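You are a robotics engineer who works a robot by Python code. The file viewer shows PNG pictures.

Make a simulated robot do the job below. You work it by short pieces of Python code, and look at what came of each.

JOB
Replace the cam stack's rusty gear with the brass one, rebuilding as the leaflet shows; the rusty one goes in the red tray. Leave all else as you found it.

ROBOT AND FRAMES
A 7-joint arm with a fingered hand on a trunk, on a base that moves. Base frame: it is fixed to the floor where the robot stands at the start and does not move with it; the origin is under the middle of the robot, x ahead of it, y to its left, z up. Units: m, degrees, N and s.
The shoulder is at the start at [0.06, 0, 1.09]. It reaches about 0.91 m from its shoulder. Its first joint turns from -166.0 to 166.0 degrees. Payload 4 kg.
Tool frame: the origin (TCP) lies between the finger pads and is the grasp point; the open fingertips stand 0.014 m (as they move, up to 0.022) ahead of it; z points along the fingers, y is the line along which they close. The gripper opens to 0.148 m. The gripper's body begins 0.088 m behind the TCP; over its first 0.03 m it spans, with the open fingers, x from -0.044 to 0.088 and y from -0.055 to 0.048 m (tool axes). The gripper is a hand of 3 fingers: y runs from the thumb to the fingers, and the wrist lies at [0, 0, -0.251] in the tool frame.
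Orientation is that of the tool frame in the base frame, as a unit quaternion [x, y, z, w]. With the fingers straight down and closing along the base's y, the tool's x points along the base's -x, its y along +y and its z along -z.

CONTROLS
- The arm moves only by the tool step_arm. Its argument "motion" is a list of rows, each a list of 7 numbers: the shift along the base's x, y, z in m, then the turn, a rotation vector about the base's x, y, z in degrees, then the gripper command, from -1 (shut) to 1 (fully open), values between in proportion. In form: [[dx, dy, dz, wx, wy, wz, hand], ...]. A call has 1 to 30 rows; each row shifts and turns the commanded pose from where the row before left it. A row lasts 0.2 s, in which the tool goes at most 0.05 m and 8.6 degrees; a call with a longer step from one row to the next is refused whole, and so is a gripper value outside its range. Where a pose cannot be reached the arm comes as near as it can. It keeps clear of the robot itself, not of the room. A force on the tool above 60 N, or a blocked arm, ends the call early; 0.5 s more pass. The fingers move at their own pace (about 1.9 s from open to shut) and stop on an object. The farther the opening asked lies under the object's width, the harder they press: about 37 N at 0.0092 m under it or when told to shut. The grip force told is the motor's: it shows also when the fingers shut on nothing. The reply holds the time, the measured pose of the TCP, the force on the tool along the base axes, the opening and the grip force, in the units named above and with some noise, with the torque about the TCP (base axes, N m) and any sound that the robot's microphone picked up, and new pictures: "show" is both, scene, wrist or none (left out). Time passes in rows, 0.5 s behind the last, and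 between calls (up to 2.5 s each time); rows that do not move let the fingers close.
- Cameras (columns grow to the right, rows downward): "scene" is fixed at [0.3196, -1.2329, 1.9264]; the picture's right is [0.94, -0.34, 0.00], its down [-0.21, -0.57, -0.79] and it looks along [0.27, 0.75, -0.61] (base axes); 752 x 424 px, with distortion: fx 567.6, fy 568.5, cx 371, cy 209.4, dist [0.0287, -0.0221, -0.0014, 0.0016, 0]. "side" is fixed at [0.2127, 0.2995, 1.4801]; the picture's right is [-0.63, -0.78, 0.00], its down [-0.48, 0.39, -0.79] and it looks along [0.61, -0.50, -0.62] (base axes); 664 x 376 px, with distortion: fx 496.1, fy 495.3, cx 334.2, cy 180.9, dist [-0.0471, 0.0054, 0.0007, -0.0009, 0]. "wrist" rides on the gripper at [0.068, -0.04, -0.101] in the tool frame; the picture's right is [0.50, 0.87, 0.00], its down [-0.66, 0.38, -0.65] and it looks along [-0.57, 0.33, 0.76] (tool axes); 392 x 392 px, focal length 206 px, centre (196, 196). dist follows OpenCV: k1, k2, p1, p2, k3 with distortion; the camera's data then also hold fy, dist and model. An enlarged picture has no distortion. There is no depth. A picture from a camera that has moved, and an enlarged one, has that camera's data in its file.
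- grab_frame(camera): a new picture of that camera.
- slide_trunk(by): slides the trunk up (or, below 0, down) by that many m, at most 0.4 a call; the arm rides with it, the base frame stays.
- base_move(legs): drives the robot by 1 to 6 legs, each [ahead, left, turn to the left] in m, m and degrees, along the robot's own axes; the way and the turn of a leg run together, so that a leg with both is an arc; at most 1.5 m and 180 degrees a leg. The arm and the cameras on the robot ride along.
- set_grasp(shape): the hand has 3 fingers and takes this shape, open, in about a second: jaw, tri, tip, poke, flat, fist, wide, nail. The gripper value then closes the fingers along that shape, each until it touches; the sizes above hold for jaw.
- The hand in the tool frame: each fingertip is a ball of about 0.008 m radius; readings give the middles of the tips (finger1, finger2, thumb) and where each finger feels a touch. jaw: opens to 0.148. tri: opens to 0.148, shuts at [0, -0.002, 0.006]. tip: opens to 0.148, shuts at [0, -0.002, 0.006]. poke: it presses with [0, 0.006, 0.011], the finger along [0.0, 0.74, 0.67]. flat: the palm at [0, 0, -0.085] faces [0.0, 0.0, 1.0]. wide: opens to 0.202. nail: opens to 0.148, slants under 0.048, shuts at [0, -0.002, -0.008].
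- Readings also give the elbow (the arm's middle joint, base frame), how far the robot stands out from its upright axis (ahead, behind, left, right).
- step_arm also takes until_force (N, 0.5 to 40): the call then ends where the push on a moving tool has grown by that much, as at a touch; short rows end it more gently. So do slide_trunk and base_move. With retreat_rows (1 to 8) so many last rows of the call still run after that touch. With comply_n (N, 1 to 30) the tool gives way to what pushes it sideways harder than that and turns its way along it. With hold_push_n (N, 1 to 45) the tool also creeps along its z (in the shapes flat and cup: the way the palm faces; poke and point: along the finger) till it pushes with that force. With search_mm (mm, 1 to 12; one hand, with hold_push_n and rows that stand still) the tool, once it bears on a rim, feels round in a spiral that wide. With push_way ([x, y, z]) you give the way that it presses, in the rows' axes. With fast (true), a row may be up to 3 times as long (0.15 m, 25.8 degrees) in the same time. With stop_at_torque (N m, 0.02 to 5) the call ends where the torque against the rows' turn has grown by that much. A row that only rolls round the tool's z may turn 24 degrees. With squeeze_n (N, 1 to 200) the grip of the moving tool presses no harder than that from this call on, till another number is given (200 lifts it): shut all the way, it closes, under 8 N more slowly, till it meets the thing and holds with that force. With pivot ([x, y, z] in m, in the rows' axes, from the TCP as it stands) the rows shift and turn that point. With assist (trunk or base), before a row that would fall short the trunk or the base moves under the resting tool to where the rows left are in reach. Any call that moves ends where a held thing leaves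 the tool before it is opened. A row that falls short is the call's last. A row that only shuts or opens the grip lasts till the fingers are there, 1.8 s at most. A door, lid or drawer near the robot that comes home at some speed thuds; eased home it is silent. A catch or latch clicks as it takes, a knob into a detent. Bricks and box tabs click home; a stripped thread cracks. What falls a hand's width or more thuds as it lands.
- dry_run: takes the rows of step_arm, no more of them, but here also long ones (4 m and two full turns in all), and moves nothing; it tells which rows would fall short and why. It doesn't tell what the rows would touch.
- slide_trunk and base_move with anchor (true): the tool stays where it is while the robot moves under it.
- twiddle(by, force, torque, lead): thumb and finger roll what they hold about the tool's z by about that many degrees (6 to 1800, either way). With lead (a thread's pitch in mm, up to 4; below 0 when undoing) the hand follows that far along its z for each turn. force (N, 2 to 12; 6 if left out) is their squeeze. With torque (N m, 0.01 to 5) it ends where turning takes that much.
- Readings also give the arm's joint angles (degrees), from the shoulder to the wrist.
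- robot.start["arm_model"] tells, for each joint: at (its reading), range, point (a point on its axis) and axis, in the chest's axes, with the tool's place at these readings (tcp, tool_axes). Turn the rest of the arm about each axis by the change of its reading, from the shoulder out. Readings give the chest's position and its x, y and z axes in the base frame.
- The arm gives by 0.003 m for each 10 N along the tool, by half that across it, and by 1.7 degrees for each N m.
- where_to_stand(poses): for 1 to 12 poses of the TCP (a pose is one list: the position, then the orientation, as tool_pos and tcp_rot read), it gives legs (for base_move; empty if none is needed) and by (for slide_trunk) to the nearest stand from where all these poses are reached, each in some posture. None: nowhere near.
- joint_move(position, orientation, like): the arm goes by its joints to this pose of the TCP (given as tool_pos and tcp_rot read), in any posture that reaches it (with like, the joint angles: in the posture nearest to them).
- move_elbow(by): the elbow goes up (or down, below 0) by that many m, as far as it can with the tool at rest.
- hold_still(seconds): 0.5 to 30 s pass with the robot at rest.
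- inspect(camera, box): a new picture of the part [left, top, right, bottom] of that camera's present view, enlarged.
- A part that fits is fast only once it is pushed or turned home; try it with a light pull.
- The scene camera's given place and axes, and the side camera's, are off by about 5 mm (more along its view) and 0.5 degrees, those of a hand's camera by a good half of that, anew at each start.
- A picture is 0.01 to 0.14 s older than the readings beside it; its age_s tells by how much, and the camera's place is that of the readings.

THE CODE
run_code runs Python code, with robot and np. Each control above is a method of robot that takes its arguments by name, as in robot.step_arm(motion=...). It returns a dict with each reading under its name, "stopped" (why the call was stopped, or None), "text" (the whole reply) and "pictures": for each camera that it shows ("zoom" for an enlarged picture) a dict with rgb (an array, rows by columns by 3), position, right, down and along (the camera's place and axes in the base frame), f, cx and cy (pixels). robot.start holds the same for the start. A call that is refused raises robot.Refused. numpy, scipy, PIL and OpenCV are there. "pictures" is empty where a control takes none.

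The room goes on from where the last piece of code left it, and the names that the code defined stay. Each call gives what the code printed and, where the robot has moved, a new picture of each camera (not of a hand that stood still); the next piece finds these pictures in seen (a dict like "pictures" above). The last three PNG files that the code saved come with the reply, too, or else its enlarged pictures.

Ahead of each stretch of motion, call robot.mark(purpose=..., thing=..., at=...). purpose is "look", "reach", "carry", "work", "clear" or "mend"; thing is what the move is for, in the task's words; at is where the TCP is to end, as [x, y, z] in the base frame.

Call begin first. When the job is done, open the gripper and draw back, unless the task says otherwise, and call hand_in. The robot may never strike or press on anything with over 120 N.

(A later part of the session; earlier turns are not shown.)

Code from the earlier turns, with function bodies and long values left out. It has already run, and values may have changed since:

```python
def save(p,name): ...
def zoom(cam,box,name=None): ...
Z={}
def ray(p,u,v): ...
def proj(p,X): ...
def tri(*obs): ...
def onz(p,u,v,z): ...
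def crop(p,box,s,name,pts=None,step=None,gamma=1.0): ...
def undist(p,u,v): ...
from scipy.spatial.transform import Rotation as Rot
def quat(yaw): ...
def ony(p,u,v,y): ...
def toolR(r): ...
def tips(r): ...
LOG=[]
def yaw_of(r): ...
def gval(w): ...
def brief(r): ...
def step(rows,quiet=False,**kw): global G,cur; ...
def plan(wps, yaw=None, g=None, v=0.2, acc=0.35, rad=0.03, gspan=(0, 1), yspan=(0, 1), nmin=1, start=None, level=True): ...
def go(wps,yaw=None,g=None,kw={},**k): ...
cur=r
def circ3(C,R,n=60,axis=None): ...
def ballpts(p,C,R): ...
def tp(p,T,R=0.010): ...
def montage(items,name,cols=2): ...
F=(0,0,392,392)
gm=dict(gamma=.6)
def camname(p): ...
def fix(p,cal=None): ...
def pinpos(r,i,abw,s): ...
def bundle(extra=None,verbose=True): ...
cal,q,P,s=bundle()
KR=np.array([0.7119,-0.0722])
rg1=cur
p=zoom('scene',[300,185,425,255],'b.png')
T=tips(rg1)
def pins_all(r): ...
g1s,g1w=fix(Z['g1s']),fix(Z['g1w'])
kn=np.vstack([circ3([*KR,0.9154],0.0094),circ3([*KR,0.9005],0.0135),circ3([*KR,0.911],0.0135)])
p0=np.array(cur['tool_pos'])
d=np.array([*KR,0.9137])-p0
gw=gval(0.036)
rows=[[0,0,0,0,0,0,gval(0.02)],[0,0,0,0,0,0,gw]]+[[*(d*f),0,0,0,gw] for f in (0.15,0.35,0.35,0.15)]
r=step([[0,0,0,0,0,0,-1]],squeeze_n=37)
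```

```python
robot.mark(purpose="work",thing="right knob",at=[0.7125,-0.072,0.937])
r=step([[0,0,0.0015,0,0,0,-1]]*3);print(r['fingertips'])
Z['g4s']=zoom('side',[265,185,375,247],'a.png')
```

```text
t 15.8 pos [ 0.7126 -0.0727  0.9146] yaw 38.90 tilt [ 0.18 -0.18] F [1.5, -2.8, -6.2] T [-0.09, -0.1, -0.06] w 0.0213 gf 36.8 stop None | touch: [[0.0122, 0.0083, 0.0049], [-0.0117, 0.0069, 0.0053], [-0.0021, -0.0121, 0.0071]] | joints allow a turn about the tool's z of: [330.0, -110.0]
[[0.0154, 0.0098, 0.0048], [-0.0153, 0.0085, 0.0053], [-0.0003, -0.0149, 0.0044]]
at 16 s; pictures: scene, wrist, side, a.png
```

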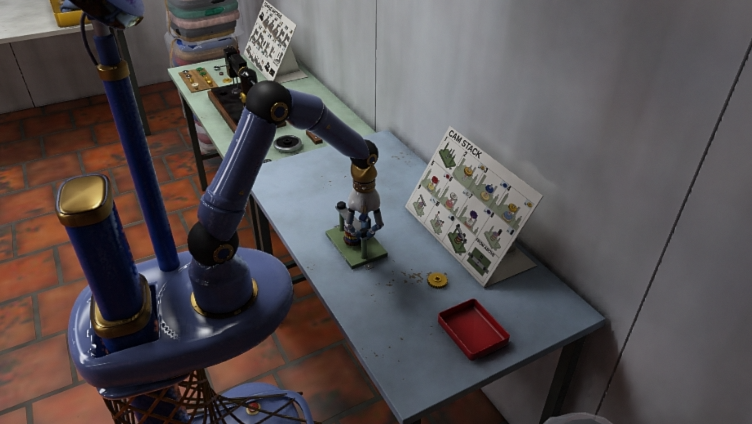

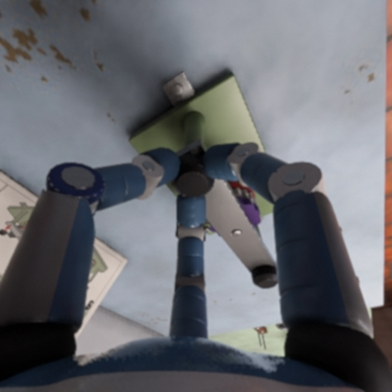

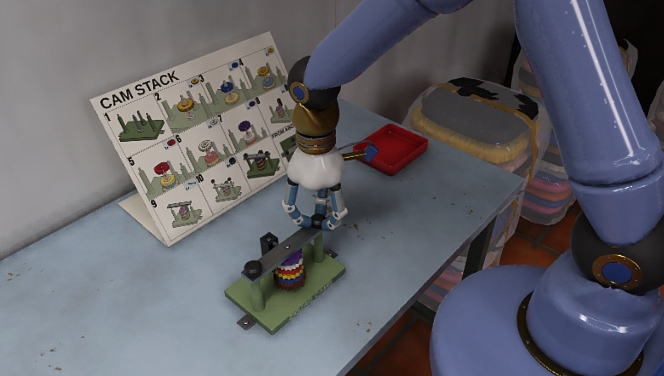

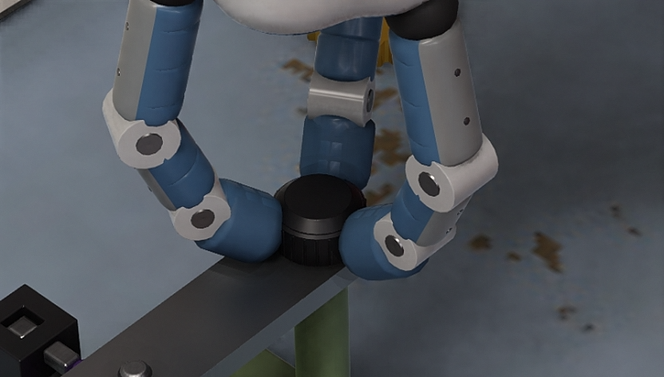

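```python
r=step([[0,0,0.001,0,0,0,-1]]*3);print(r['fingertips'])
Z['g4s']=zoom('side',[265,185,375,247],'a.png')
```

```text
t 16.5 pos [ 0.7127 -0.0727  0.915 ] yaw 38.90 tilt [-0.14 -0.29] F [-0.5, -3.1, -14.2] T [-0.02, -0.02, 0.08] w 0.0212 gf 36.9 stop None | touch: [[0.0123, 0.0078, 0.0051], [-0.0112, 0.007, 0.0046], [-0.001, -0.011, 0.0051]] | joints allow a turn about the tool's z of: [330.0, -110.0]
[[0.0154, 0.0098, 0.0048], [-0.0153, 0.0085, 0.0053], [-0.0003, -0.0149, 0.0044]]
at 17 s; pictures: scene, wrist, side, a.png
```

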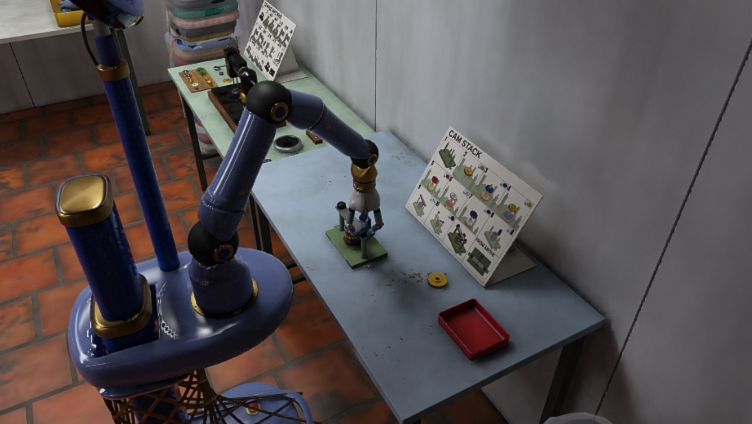

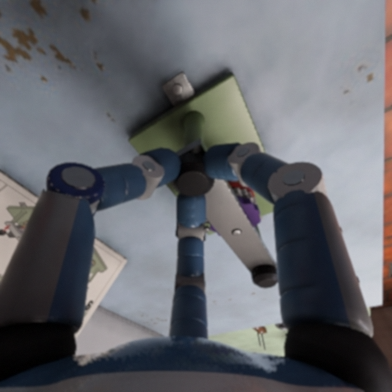

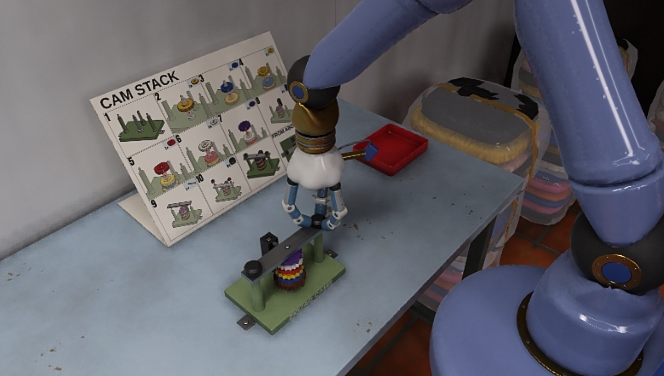

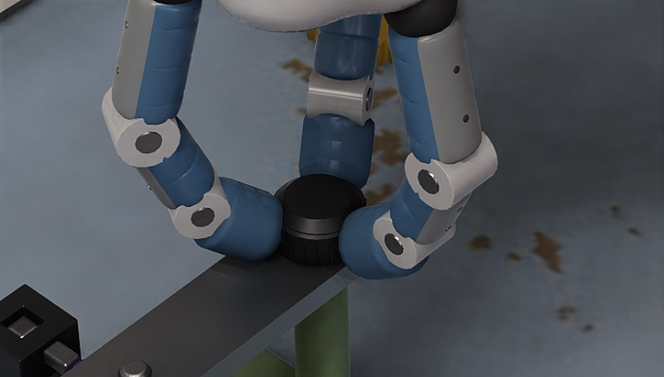

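```python
l4=zoom('side',[120,140,230,202]);l5=zoom('side',[160,60,270,122]);l6=zoom('scene',[410,130,535,200])
montage([(l4,(130,90,230,190),8,dict(step=0,gamma=.7)),(l4,(330,70,430,170),8,dict(step=0,gamma=.7))],'a.png')
save(l5,'b.png')
l7=zoom('side',[150,72,200,112]);crop(l7,(0,0,664,376),2,'c.png',step=0,gamma=.7)
```

```text
at 17 s; pictures: a.png, b.png, c.png
```

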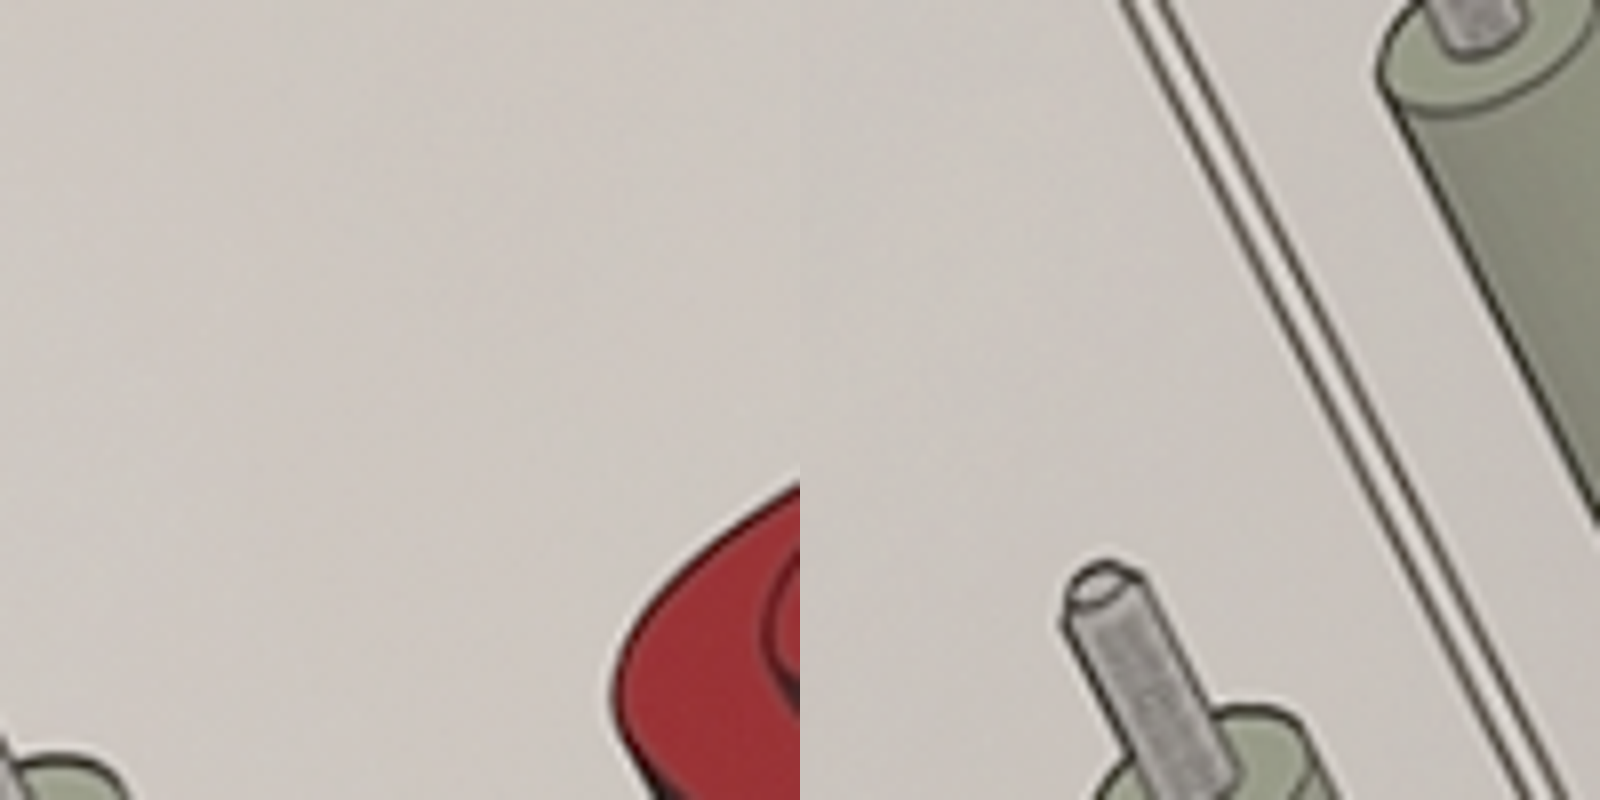

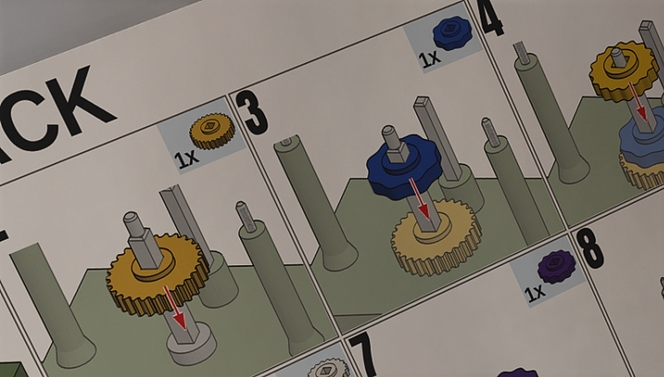

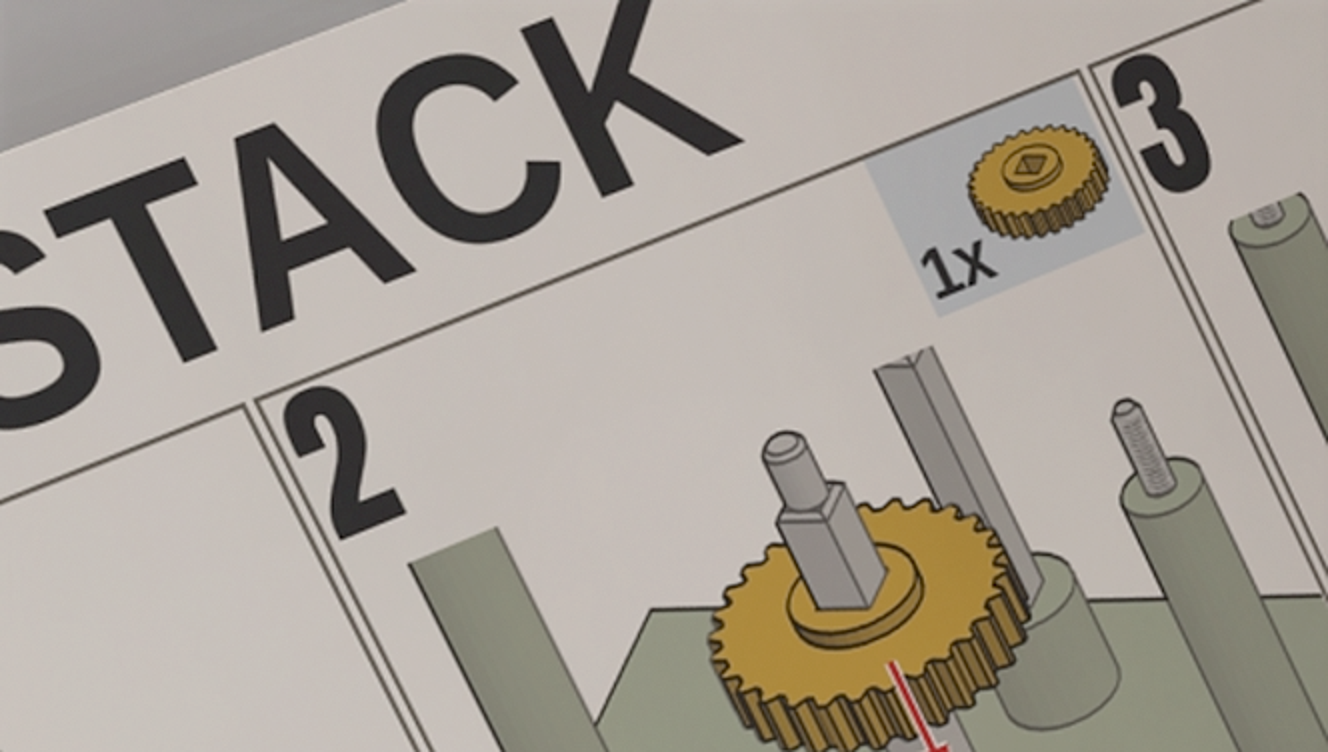

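```python
robot.mark(purpose="work",thing="right thumb nut",at=[0.712,-0.072,0.924])
r=step([[-0.0002,0.0002,-0.002,0,0,0,-1],[-0.0002,0.0002,-0.002,0,0,0,-1]]);print(r['fingertips'])
try:
    r=robot.twiddle(by=-360,lead=-1.0,force=8);cur=r;print(r['text'])
except robot.Refused as e: print('refused',e)
Z['g4s']=zoom('side',[265,185,375,247],'a.png')
```

```text
t 17.1 pos [ 0.7125 -0.073   0.9147] yaw 39.01 tilt [ 0.08 -0.22] F [1.9, -3.2, -7.8] T [-0.03, -0.06, 0.07] w 0.0216 gf 36.9 stop None | touch: [[0.011, 0.0083, 0.0049], [-0.0125, 0.0067, 0.0046], [-0.0007, -0.0105, 0.0056]] | joints allow a turn about the tool's z of: [330.0, -110.0]
[[0.015, 0.0098, 0.0047], [-0.0158, 0.0094, 0.0046], [-0.0003, -0.0149, 0.0044]]
t: 83.4
tool_pos: [0.7115, -0.0695, 0.9159]
tcp_rot: [-0.345, 0.939, -0.001, -0.005]
wrist_force: [0.5, -0.4, -0.7]
mean force: [-0.05, -0.07, 0.04]
torque: [-0.01, -0.02, 0.01]
width: 0.0508
gripper_force: 0.1
shape: tri
fingertips: [[0.0293, 0.017, 0.0055], [-0.029, 0.0169, 0.0059], [-0.0002, -0.0332, 0.0057]]
joint angles: [8.4, 29.1, 32.2, 111.4, -21.2, 46.0, -94.8]
elbow: [0.5012, -0.2081, 1.3717]
trunk travel left (down, up): [-0.526, 0.064]
robot x, y, heading: [0.2446, -0.1992, 0.0]
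stands out: [0.523, 0.315, 0.328, 0.287]
chest position: [0.2487, -0.1983, 1.0905]
chest axes: [[1.0, -0.0001, -0.0001], [0.0001, 1.0, -0.0001], [0.0001, 0.0001, 1.0]]
fingers rolled: -360.0
strokes: 7
at 83 s; pictures: scene, wrist, side, a.png
```

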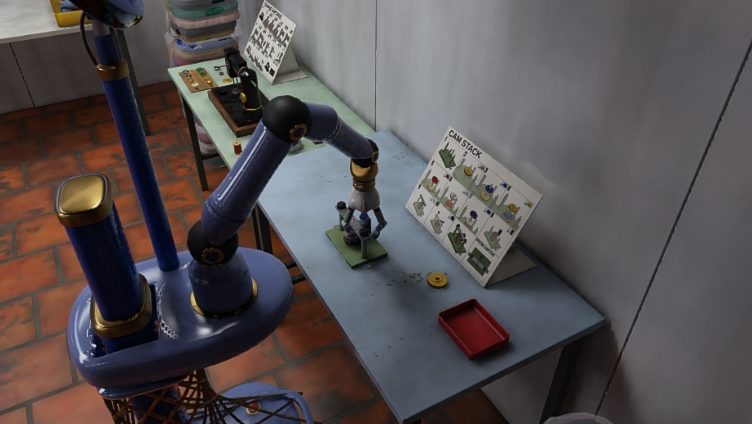

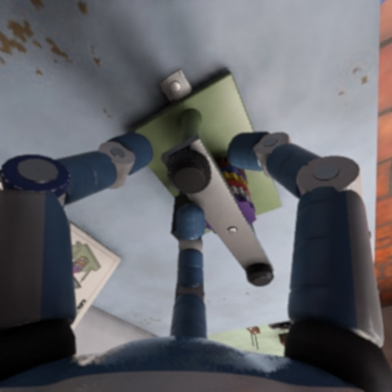

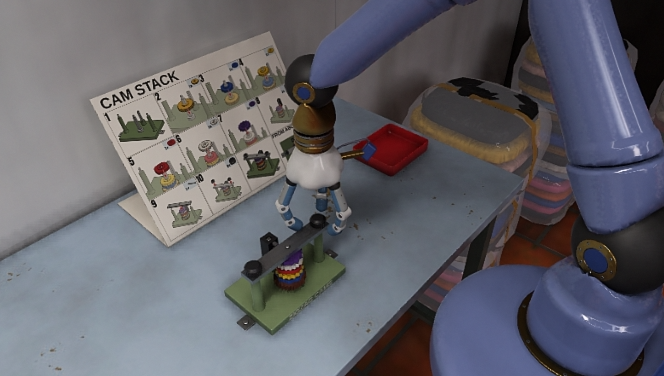

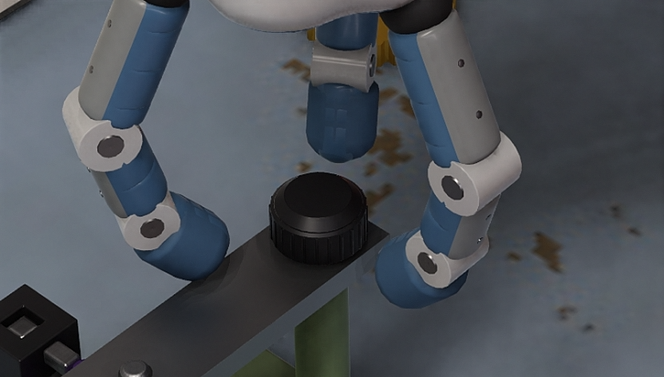

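```python
G=gval(0.0508)
Z['g5s']=zoom('side',[265,175,375,237]);Z['g5c']=zoom('scene',[300,185,425,255]);Z['g5w']=zoom('wrist',[156,138,222,204])
montage([(Z['h1s'],(250,220,400,340),5,dict(gamma=.5)),(Z['g5s'],(250,220,400,340),5,dict(gamma=.5))],'a.png')
montage([(Z['h1c'],(340,245,440,335),7,dict(gamma=.5)),(Z['g5c'],(340,245,440,335),7,dict(gamma=.5))],'b.png')
crop(Z['g5w'],F,2,'c.png',gamma=.5)
p=fix(Z['g5s']);print(proj(p,[*KR,0.9154]),proj(p,[*KR,0.9164]))
```

```text
[318.0381 256.1982] [317.9742 253.5398]
at 83 s; pictures: a.png, b.png, c.png
```

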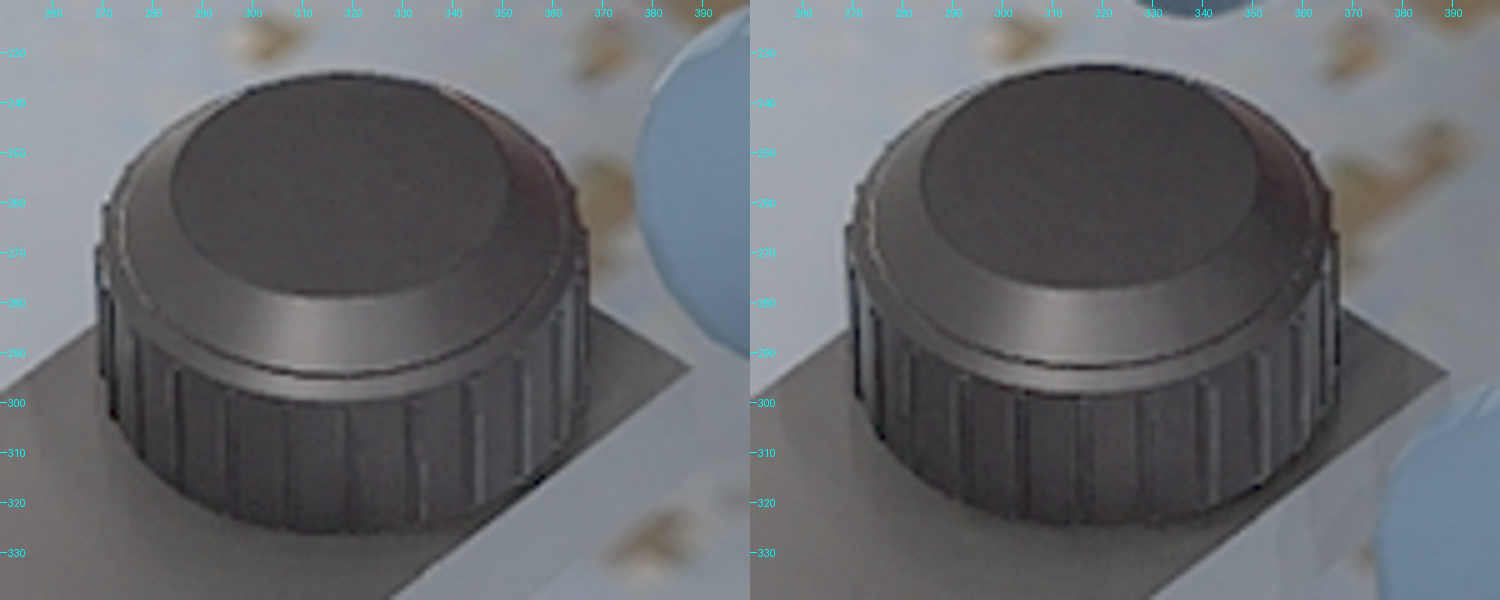

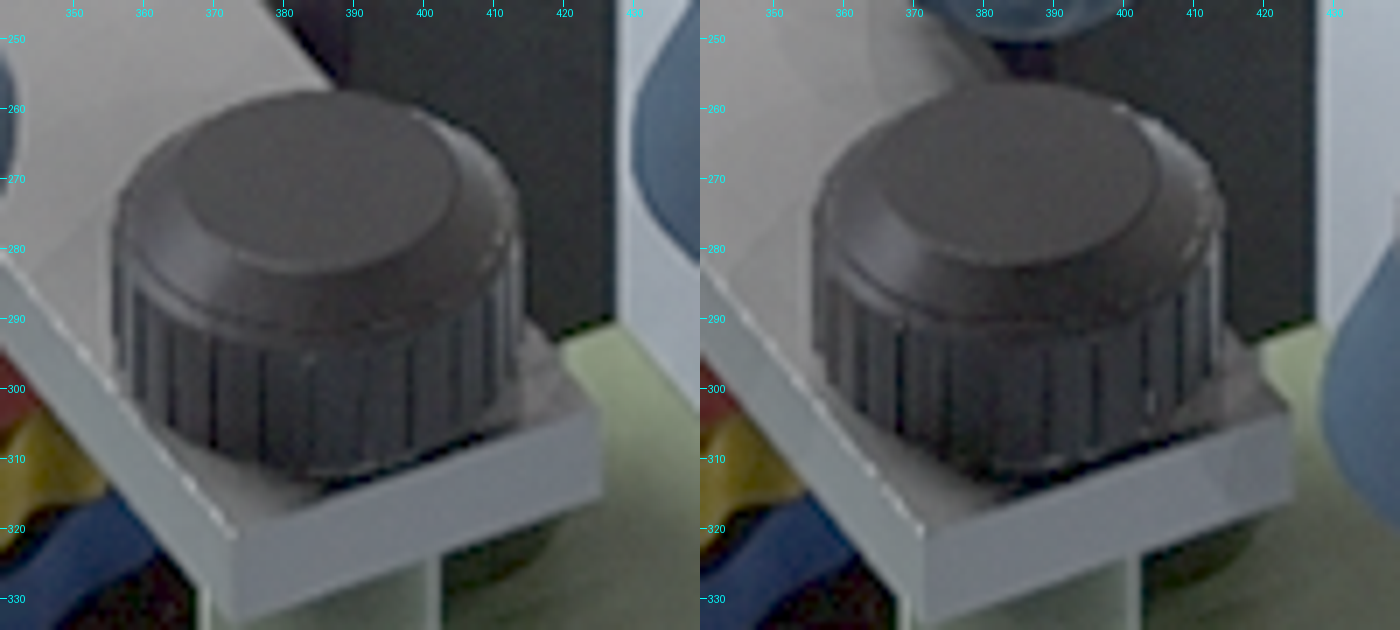

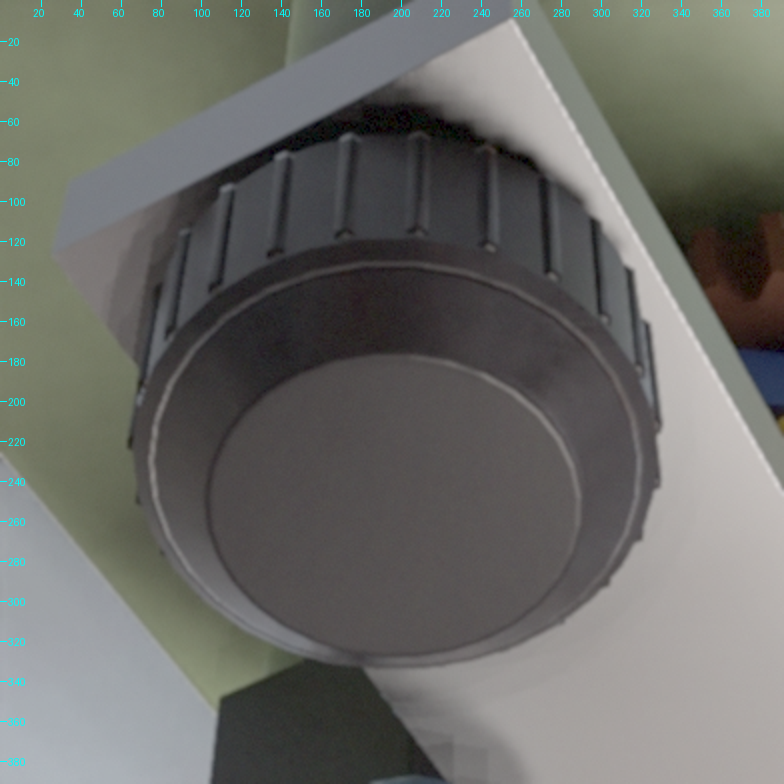

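```python
def brief(r):
    R=toolR(r)
    s=f"t {r['t']} pos {np.array(r['tool_pos'])} yaw {yaw_of(r):.1f} tilt {np.degrees(R[:2,2]).round(2)} F {r.get('mean force',r['wrist_force'])} T {r['torque']} w {r['width']} gf {r['gripper_force']} j7 {r['joint angles'][6]}"
    if r['stopped']: s+=' STOP '+r['stopped']
    for k in r:
        if k not in ('stopped','text','t','tool_pos','tcp_rot','wrist_force','mean force','torque','width','gripper_force','shape','fingertips','joint angles','elbow','trunk travel left (down, up)','robot x, y, heading','stands out','chest position','chest axes','pictures',"joints allow a turn about the tool's z of") and not k.startswith('stopped'): s+=f" | {k}: {r[k]}"
    print(s)
def rollrows(deg,dz,g,mx=23.5):
    n=int(np.ceil(abs(deg)/mx+1.0));w=np.ones(n)
    if n>2: w[0]=w[-1]=0.5
    w/=w.sum()
    return [[0,0,dz*f,0,0,deg*f,g] for f in w]
def levelrow(xyz,g):
    Rc=Rot.from_quat(cur['tcp_rot']);rv=(Rot.from_quat(quat(yaw_of(cur)))*Rc.inv()).as_rotvec(degrees=True)
    return [*(np.array(xyz)-np.array(cur['tool_pos'])),*rv,g]
KR2=np.array([0.7122,-0.0721])
gw=gval(0.036)
rows=[levelrow([*KR2,0.917],gw)]+rollrows(-195-yaw_of(cur),0,gw)
print(robot.dry_run(motion=[[float(x) for x in r_] for r_ in rows+rollrows(290,0,gw)])['text'])
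r=step(rows);print(r['joint angles'],r['fingertips'])
```

```text
every row is in reach
fingertips at the last pose, as now bent (base frame): [[0.698, -0.103, 0.912], [0.693, -0.046, 0.912], [0.746, -0.07, 0.912]]
t 86.4 pos [ 0.7122 -0.0726  0.9173] yaw 165.2 tilt [-0.37 -0.18] F [-0.4, -0.4, -0.2] T [-0.01, 0.01, 0.0] w 0.0361 gf 0.0 j7 110.3
[-34.9, 27.0, -21.6, 111.4, 13.8, 44.5, 110.3] [[0.0231, 0.0127, 0.0057], [-0.0231, 0.0133, 0.0059], [0.0003, -0.0256, 0.0061]]
at 86 s; pictures: scene, wrist, side
```

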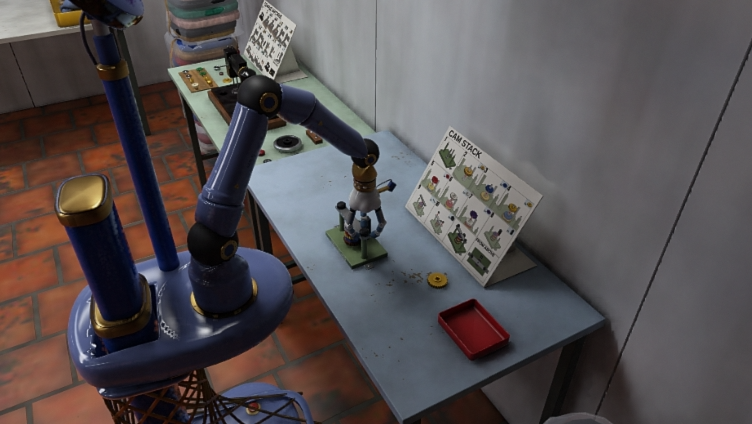

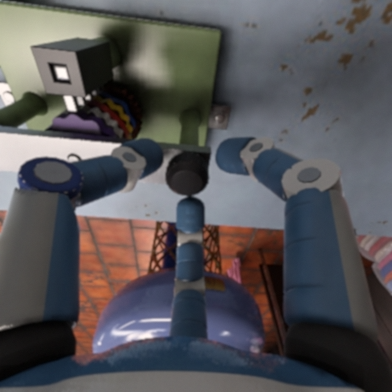

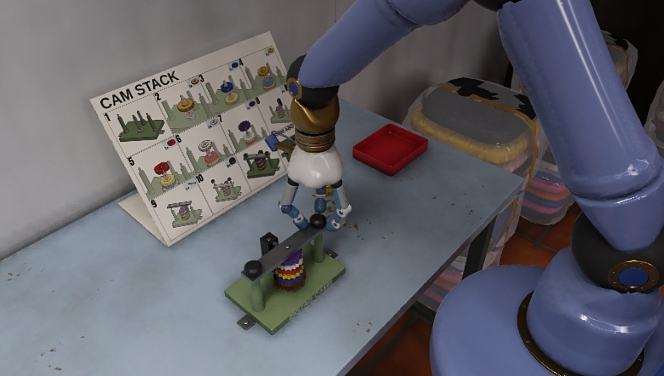

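```python
r2=cur
Z['h2w']=zoom('wrist',[154,138,220,204]);Z['h2w2']=zoom('wrist',[20,30,130,140]);Z['h2w3']=zoom('wrist',[170,15,280,125])
p=fix(Z['h2w']);print(proj(p,[*KR,0.916]),proj(fix(Z['g5w']),[*KR,0.916]))
crop(Z['h2w'],F,2,'a.png',gamma=.5)
montage([(Z['h2w2'],F,2,gm),(Z['h2w3'],F,2,gm)],'b.png')
r=step([[0,0,0,0,0,0,-1]],squeeze_n=20);print(r['fingertips'])
r=step(rollrows(290,0.0008+0.0008,-1),stop_at_torque=0.6);print(r['fingertips'],r['joint angles'])
Z['g6s']=zoom('side',[265,175,375,237],'c.png')
```

```text
[198.3087 257.1711] [200.7087 253.2068]
t 87.5 pos [ 0.7119 -0.0731  0.9175] yaw 165.2 tilt [-0.03 -0.23] F [-0.46, -0.08, 0.15] T [-0.01, 0.02, 0.05] w 0.021 gf 13.9 j7 110.7 | touch: [[0.0089, 0.0052, 0.0063], [-0.0125, 0.0064, 0.0062], [0.0021, -0.0148, 0.0056]]
[[0.014, 0.0068, 0.0061], [-0.0161, 0.0095, 0.0054], [0.0001, -0.0203, 0.0059]]
t 90.7 pos [ 0.7103 -0.0735  0.9182] yaw 95.5 tilt [-0.08 -0.08] F [-6.7, 1.7, -3.4] T [0.06, 0.08, -0.03] w 0.0213 gf 19.8 j7 -142.5 | touch: [[0.0095, 0.0057, 0.0053], [-0.0131, 0.0057, 0.006], [-0.0006, -0.0143, 0.0052]]
[[0.0122, 0.009, 0.0045], [-0.0157, 0.0084, 0.0054], [0.0001, -0.0198, 0.0056]] [18.6, 32.3, 45.0, 112.1, -30.5, 48.2, -142.5]
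at 91 s; pictures: scene, wrist, side, a.png, b.png, c.png
```

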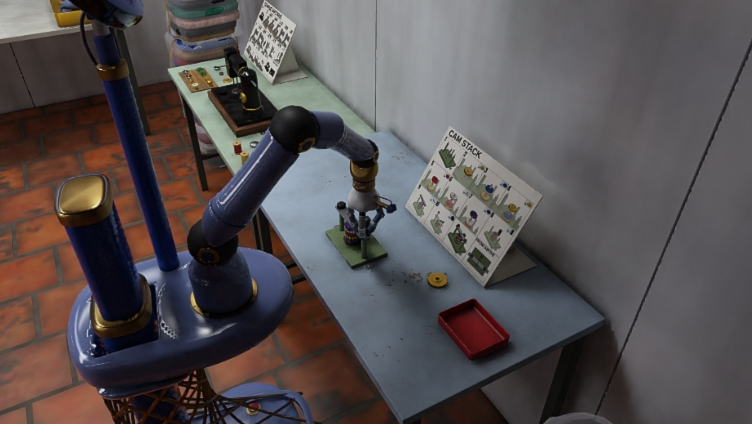

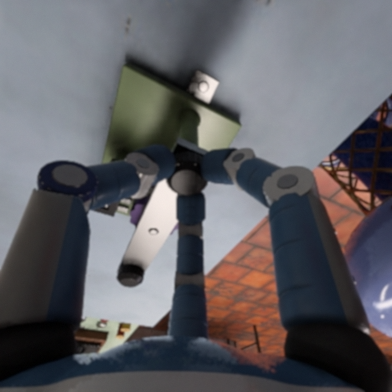

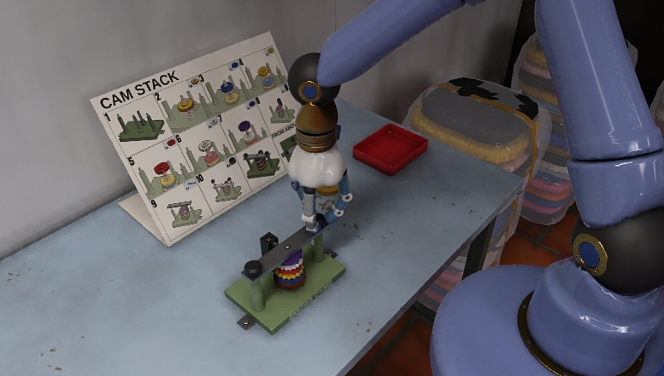

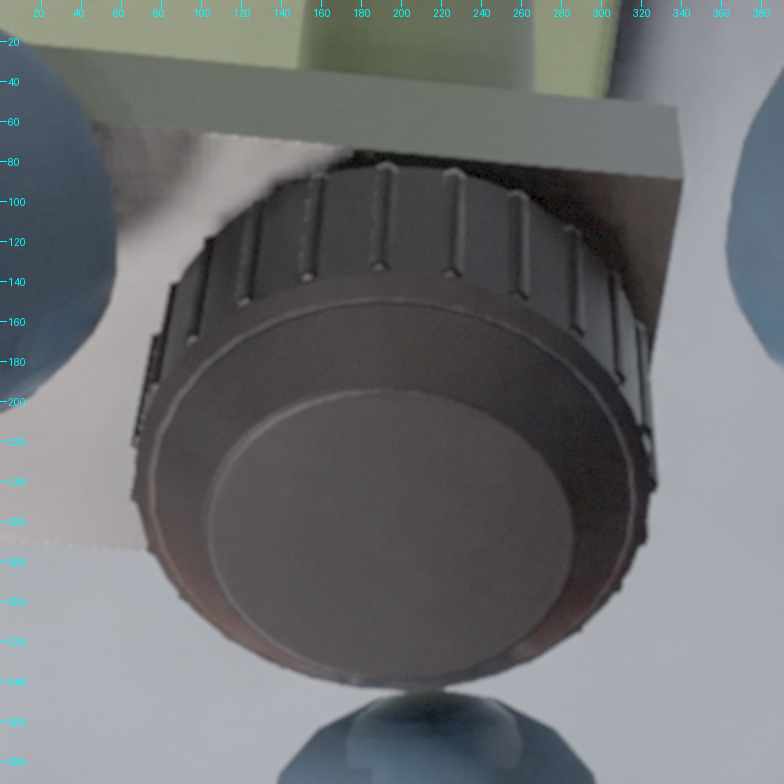

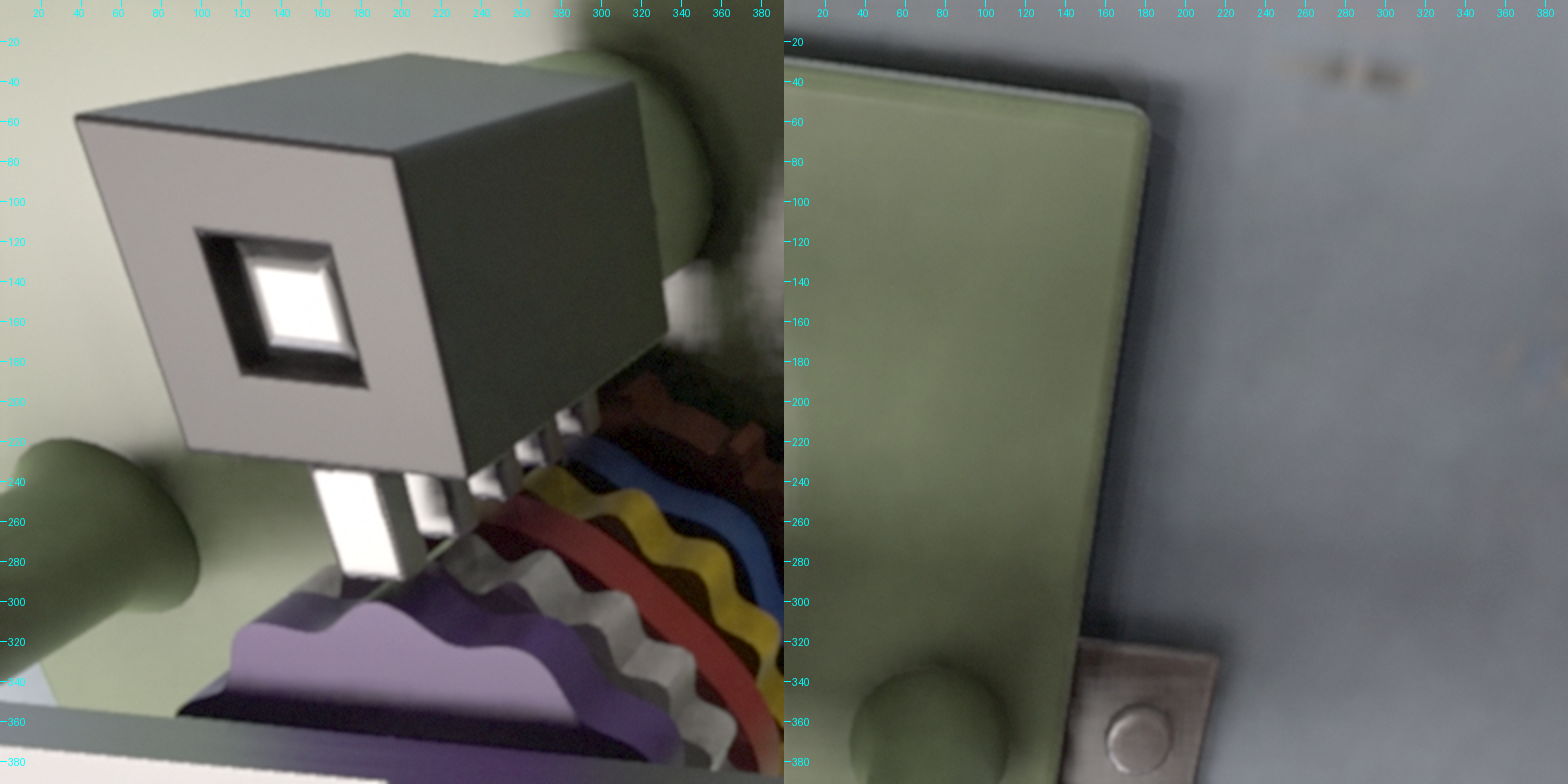

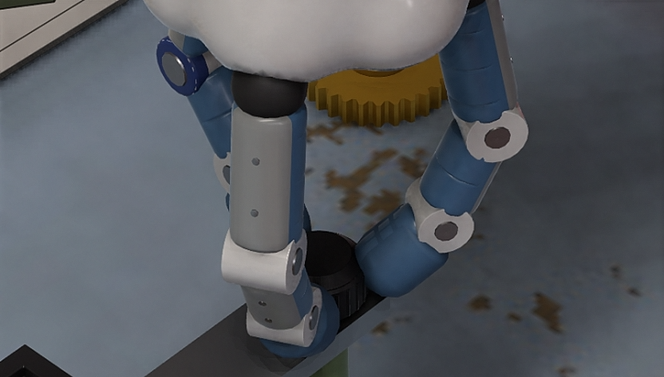

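```python
def center3(r):
    T=tips(r)[:,:2];A=2*(T[1:]-T[0]);b=(T[1:]**2).sum(1)-(T[0]**2).sum();c=np.linalg.solve(A,b);return c,np.linalg.norm(T[0]-c)
def rollrows(deg,d,g,mx=23.5):
    d=np.array([0,0,d]) if np.isscalar(d) else np.array(d)
    n=int(np.ceil(abs(deg)/mx+1.0));w=np.ones(n)
    if n>2: w[0]=w[-1]=0.5
    w/=w.sum()
    return [[*(d*f),0,0,deg*f,g] for f in w]
def undo_stroke(shift,deg=290,pitch=0.0008,pull=0.0015,sq=20):
    gw=gval(0.036)
    step([[0,0,0,0,0,0,gw]]+rollrows(-deg,shift,gw),quiet=True);a=cur
    step([[0,0,0,0,0,0,-1]],squeeze_n=sq,quiet=True)
    rows=rollrows(deg,pitch*deg/360,-1)
    for k in (-3,-2,-1): rows[k][2]+=pull/3
    r=step(rows,stop_at_torque=0.6,quiet=True)
    print('open at',a['tool_pos']);brief(r);print('  centre',center3(LOG[-2]),center3(r))
    return r
r=undo_stroke([-0.0007,0.0013,-0.0008])
Z['g6s']=zoom('side',[265,175,375,237],'c.png')
```

```text
open at [0.7111, -0.0713, 0.9177]
t 101.2 pos [ 0.7118 -0.0718  0.918 ] yaw 95.4 tilt [-0.01  0.16] F [1.2, -0.3, -3.5] T [0.03, -0.02, 0.01] w 0.0229 gf 20.0 j7 -142.3 | touch: [[0.0114, 0.0056, 0.0051], [-0.012, 0.0062, 0.0052], [-0.0016, -0.0131, 0.0059]]
  centre (array([ 0.711 , -0.0705]), np.float64(0.018017249953970013)) (array([ 0.7117, -0.0709]), np.float64(0.01749491396715849))
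at 101 s; pictures: scene, wrist, side, c.png
```

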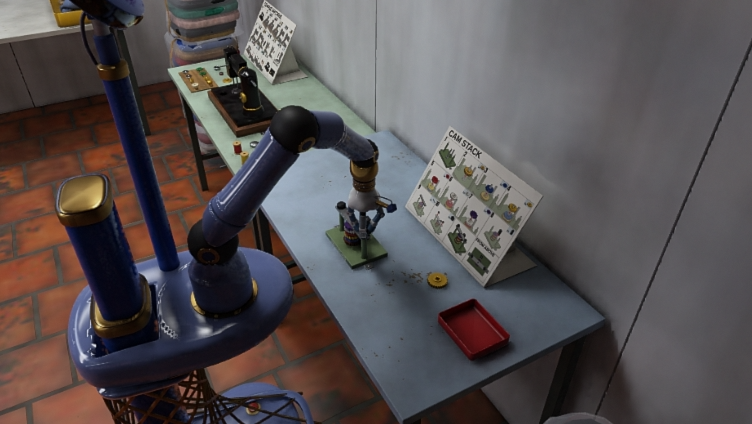

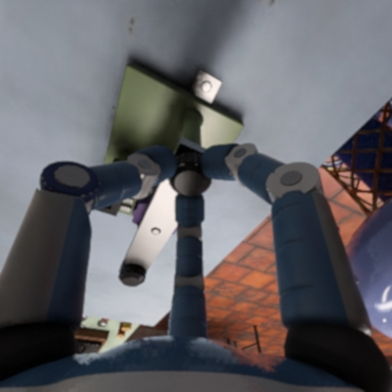

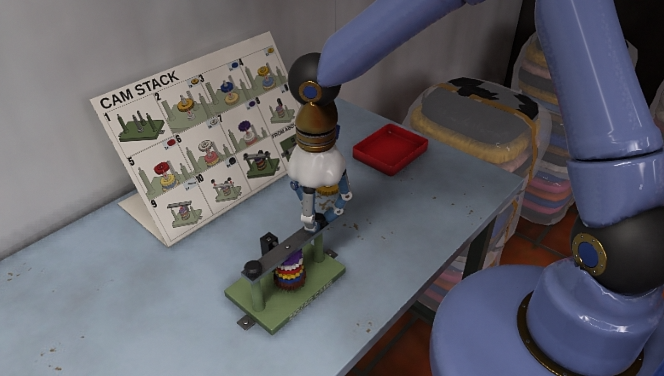

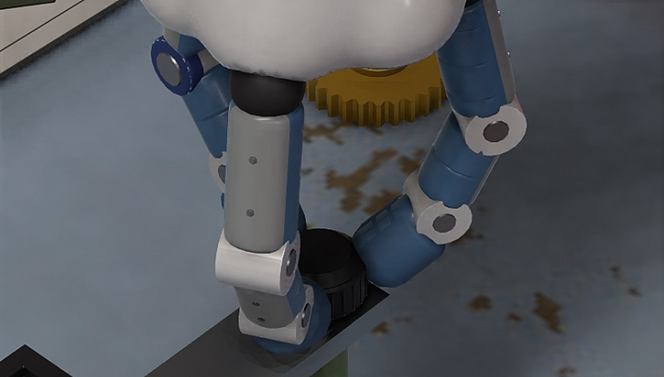

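```python
turns=(360+290+290)/360
for i in range(3):
    r=undo_stroke([0,0.0002 if i==0 else 0,-0.0019 if i==0 else -0.0015]);turns+=290/360
    if r['wrist_force'][2]>-1.8 or r['stopped']: break
print(turns)
Z['g6s']=zoom('side',[265,175,375,237],'c.png')
```

```text
open at [0.7105, -0.0715, 0.9194]
t 110.1 pos [ 0.7103 -0.0707  0.9196] yaw 95.3 tilt [-0.08  0.08] F [-0.4, 3.3, 0.3] T [0.01, -0.07, -0.05] w 0.0206 gf 19.9 j7 -142.0 | touch: [[0.0109, 0.006, 0.0043], [-0.0111, 0.0057, 0.0054], [0.0005, -0.0134, 0.0069]]
  centre (array([ 0.7098, -0.0718]), np.float64(0.01785535605048407)) (array([ 0.7108, -0.0708]), np.float64(0.017791405225379683))
3.416666666666667
at 110 s; pictures: scene, wrist, side, c.png
```

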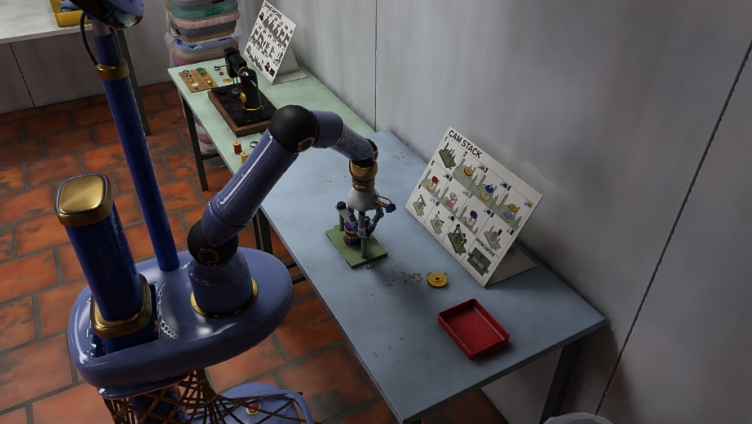

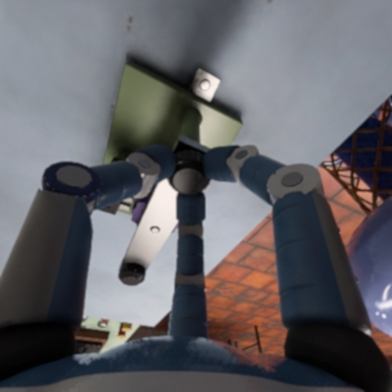

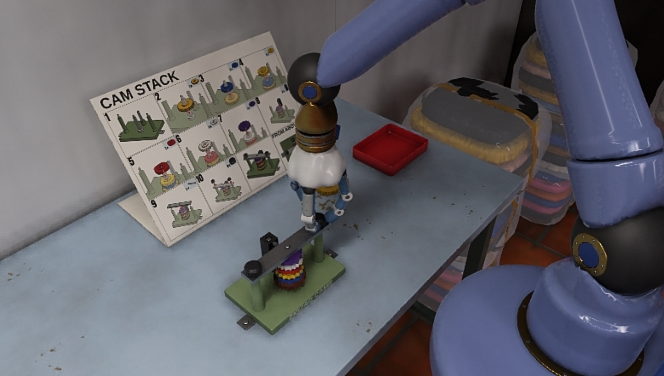

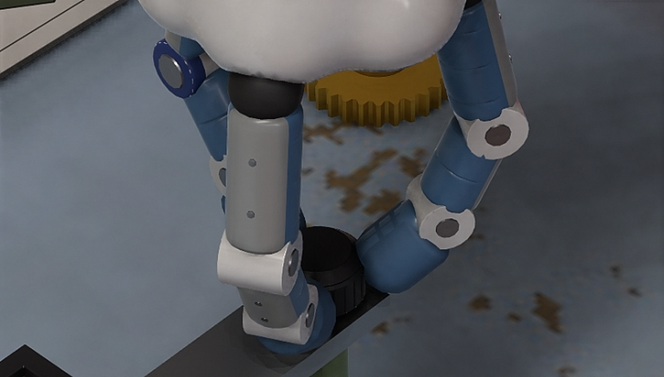

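```python
r=step([[0,0,0.0015,0,0,0,-1]]*2,until_force=5)
Z['g6s']=zoom('side',[265,175,375,237],'c.png')
```

```text
t 111.2 pos [ 0.71   -0.0708  0.9196] yaw 95.6 tilt [0.07 0.25] F [-0.5, 2.9, 0.6] T [0.07, -0.06, -0.01] w 0.0206 gf 20.4 j7 -142.3 STOP stopped in row 2: the force on the tool changed by as much as was asked; the commanded pose now lies on the row's line, as far along as the tool got | touch: [[0.0111, 0.0059, 0.0042], [-0.0118, 0.0047, 0.0053], [-0.0007, -0.0143, 0.0062]]
at 111 s; pictures: scene, wrist, side, c.png
```

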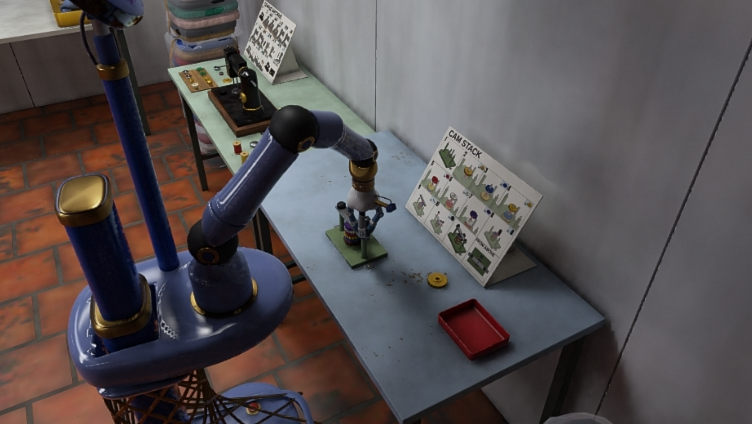

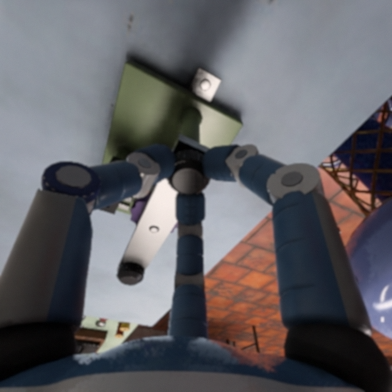

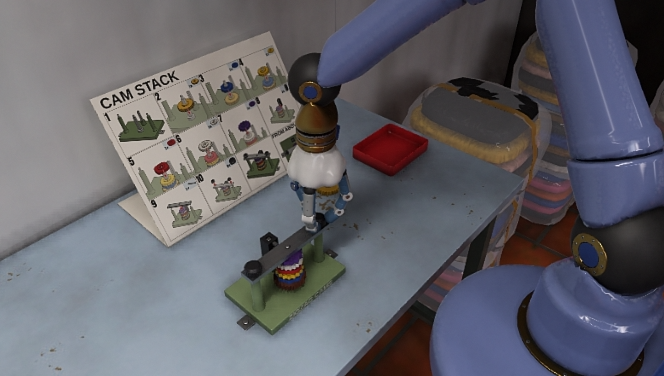

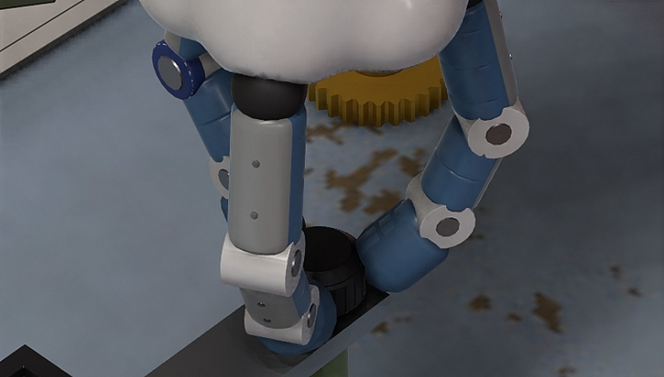

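```python
def nut_top_side():
    p=zoom('side',[265,175,375,237]);return p
for i in range(3):
    r=undo_stroke([0.0003 if i==0 else 0,0,-0.0018 if i==0 else -0.003],pull=0.003);turns+=290/360
    if r['wrist_force'][2]>-1.5 or r['stopped']: break
print(turns)
Z['g6s']=zoom('side',[265,175,375,237],'c.png')
```

```text
open at [0.7112, -0.0715, 0.9187]
t 119.8 pos [ 0.7123 -0.0708  0.918 ] yaw 95.5 tilt [-0.32 -0.02] F [-0.5, 3.4, -6.0] T [0.02, -0.02, -0.06] w 0.02 gf 20.2 j7 -142.4 | touch: [[0.0116, 0.0078, 0.006], [-0.0109, 0.007, 0.0054], [0.0015, -0.0134, 0.0057]]
  centre (array([ 0.7105, -0.0705]), np.float64(0.01817206125516302)) (array([ 0.7115, -0.0703]), np.float64(0.01740107198864035))
open at [0.7124, -0.0711, 0.9183]
t 129.9 pos [ 0.7123 -0.0719  0.9213] yaw 95.4 tilt [ 0. -0.] F [0.2, 0.0, 0.1] T [-0.01, 0.04, 0.0] w 0.0239 gf 13.8 j7 -142.6 | touch: [[0.0111, 0.0067, 0.0055], [-0.0127, 0.0069, 0.0048], [-0.0012, -0.0122, 0.0045]]
  centre (array([ 0.7134, -0.0713]), np.float64(0.017819470186637393)) (array([ 0.7128, -0.0713]), np.float64(0.017835052369212456))
5.027777777777778
at 130 s; pictures: scene, wrist, side, c.png
```

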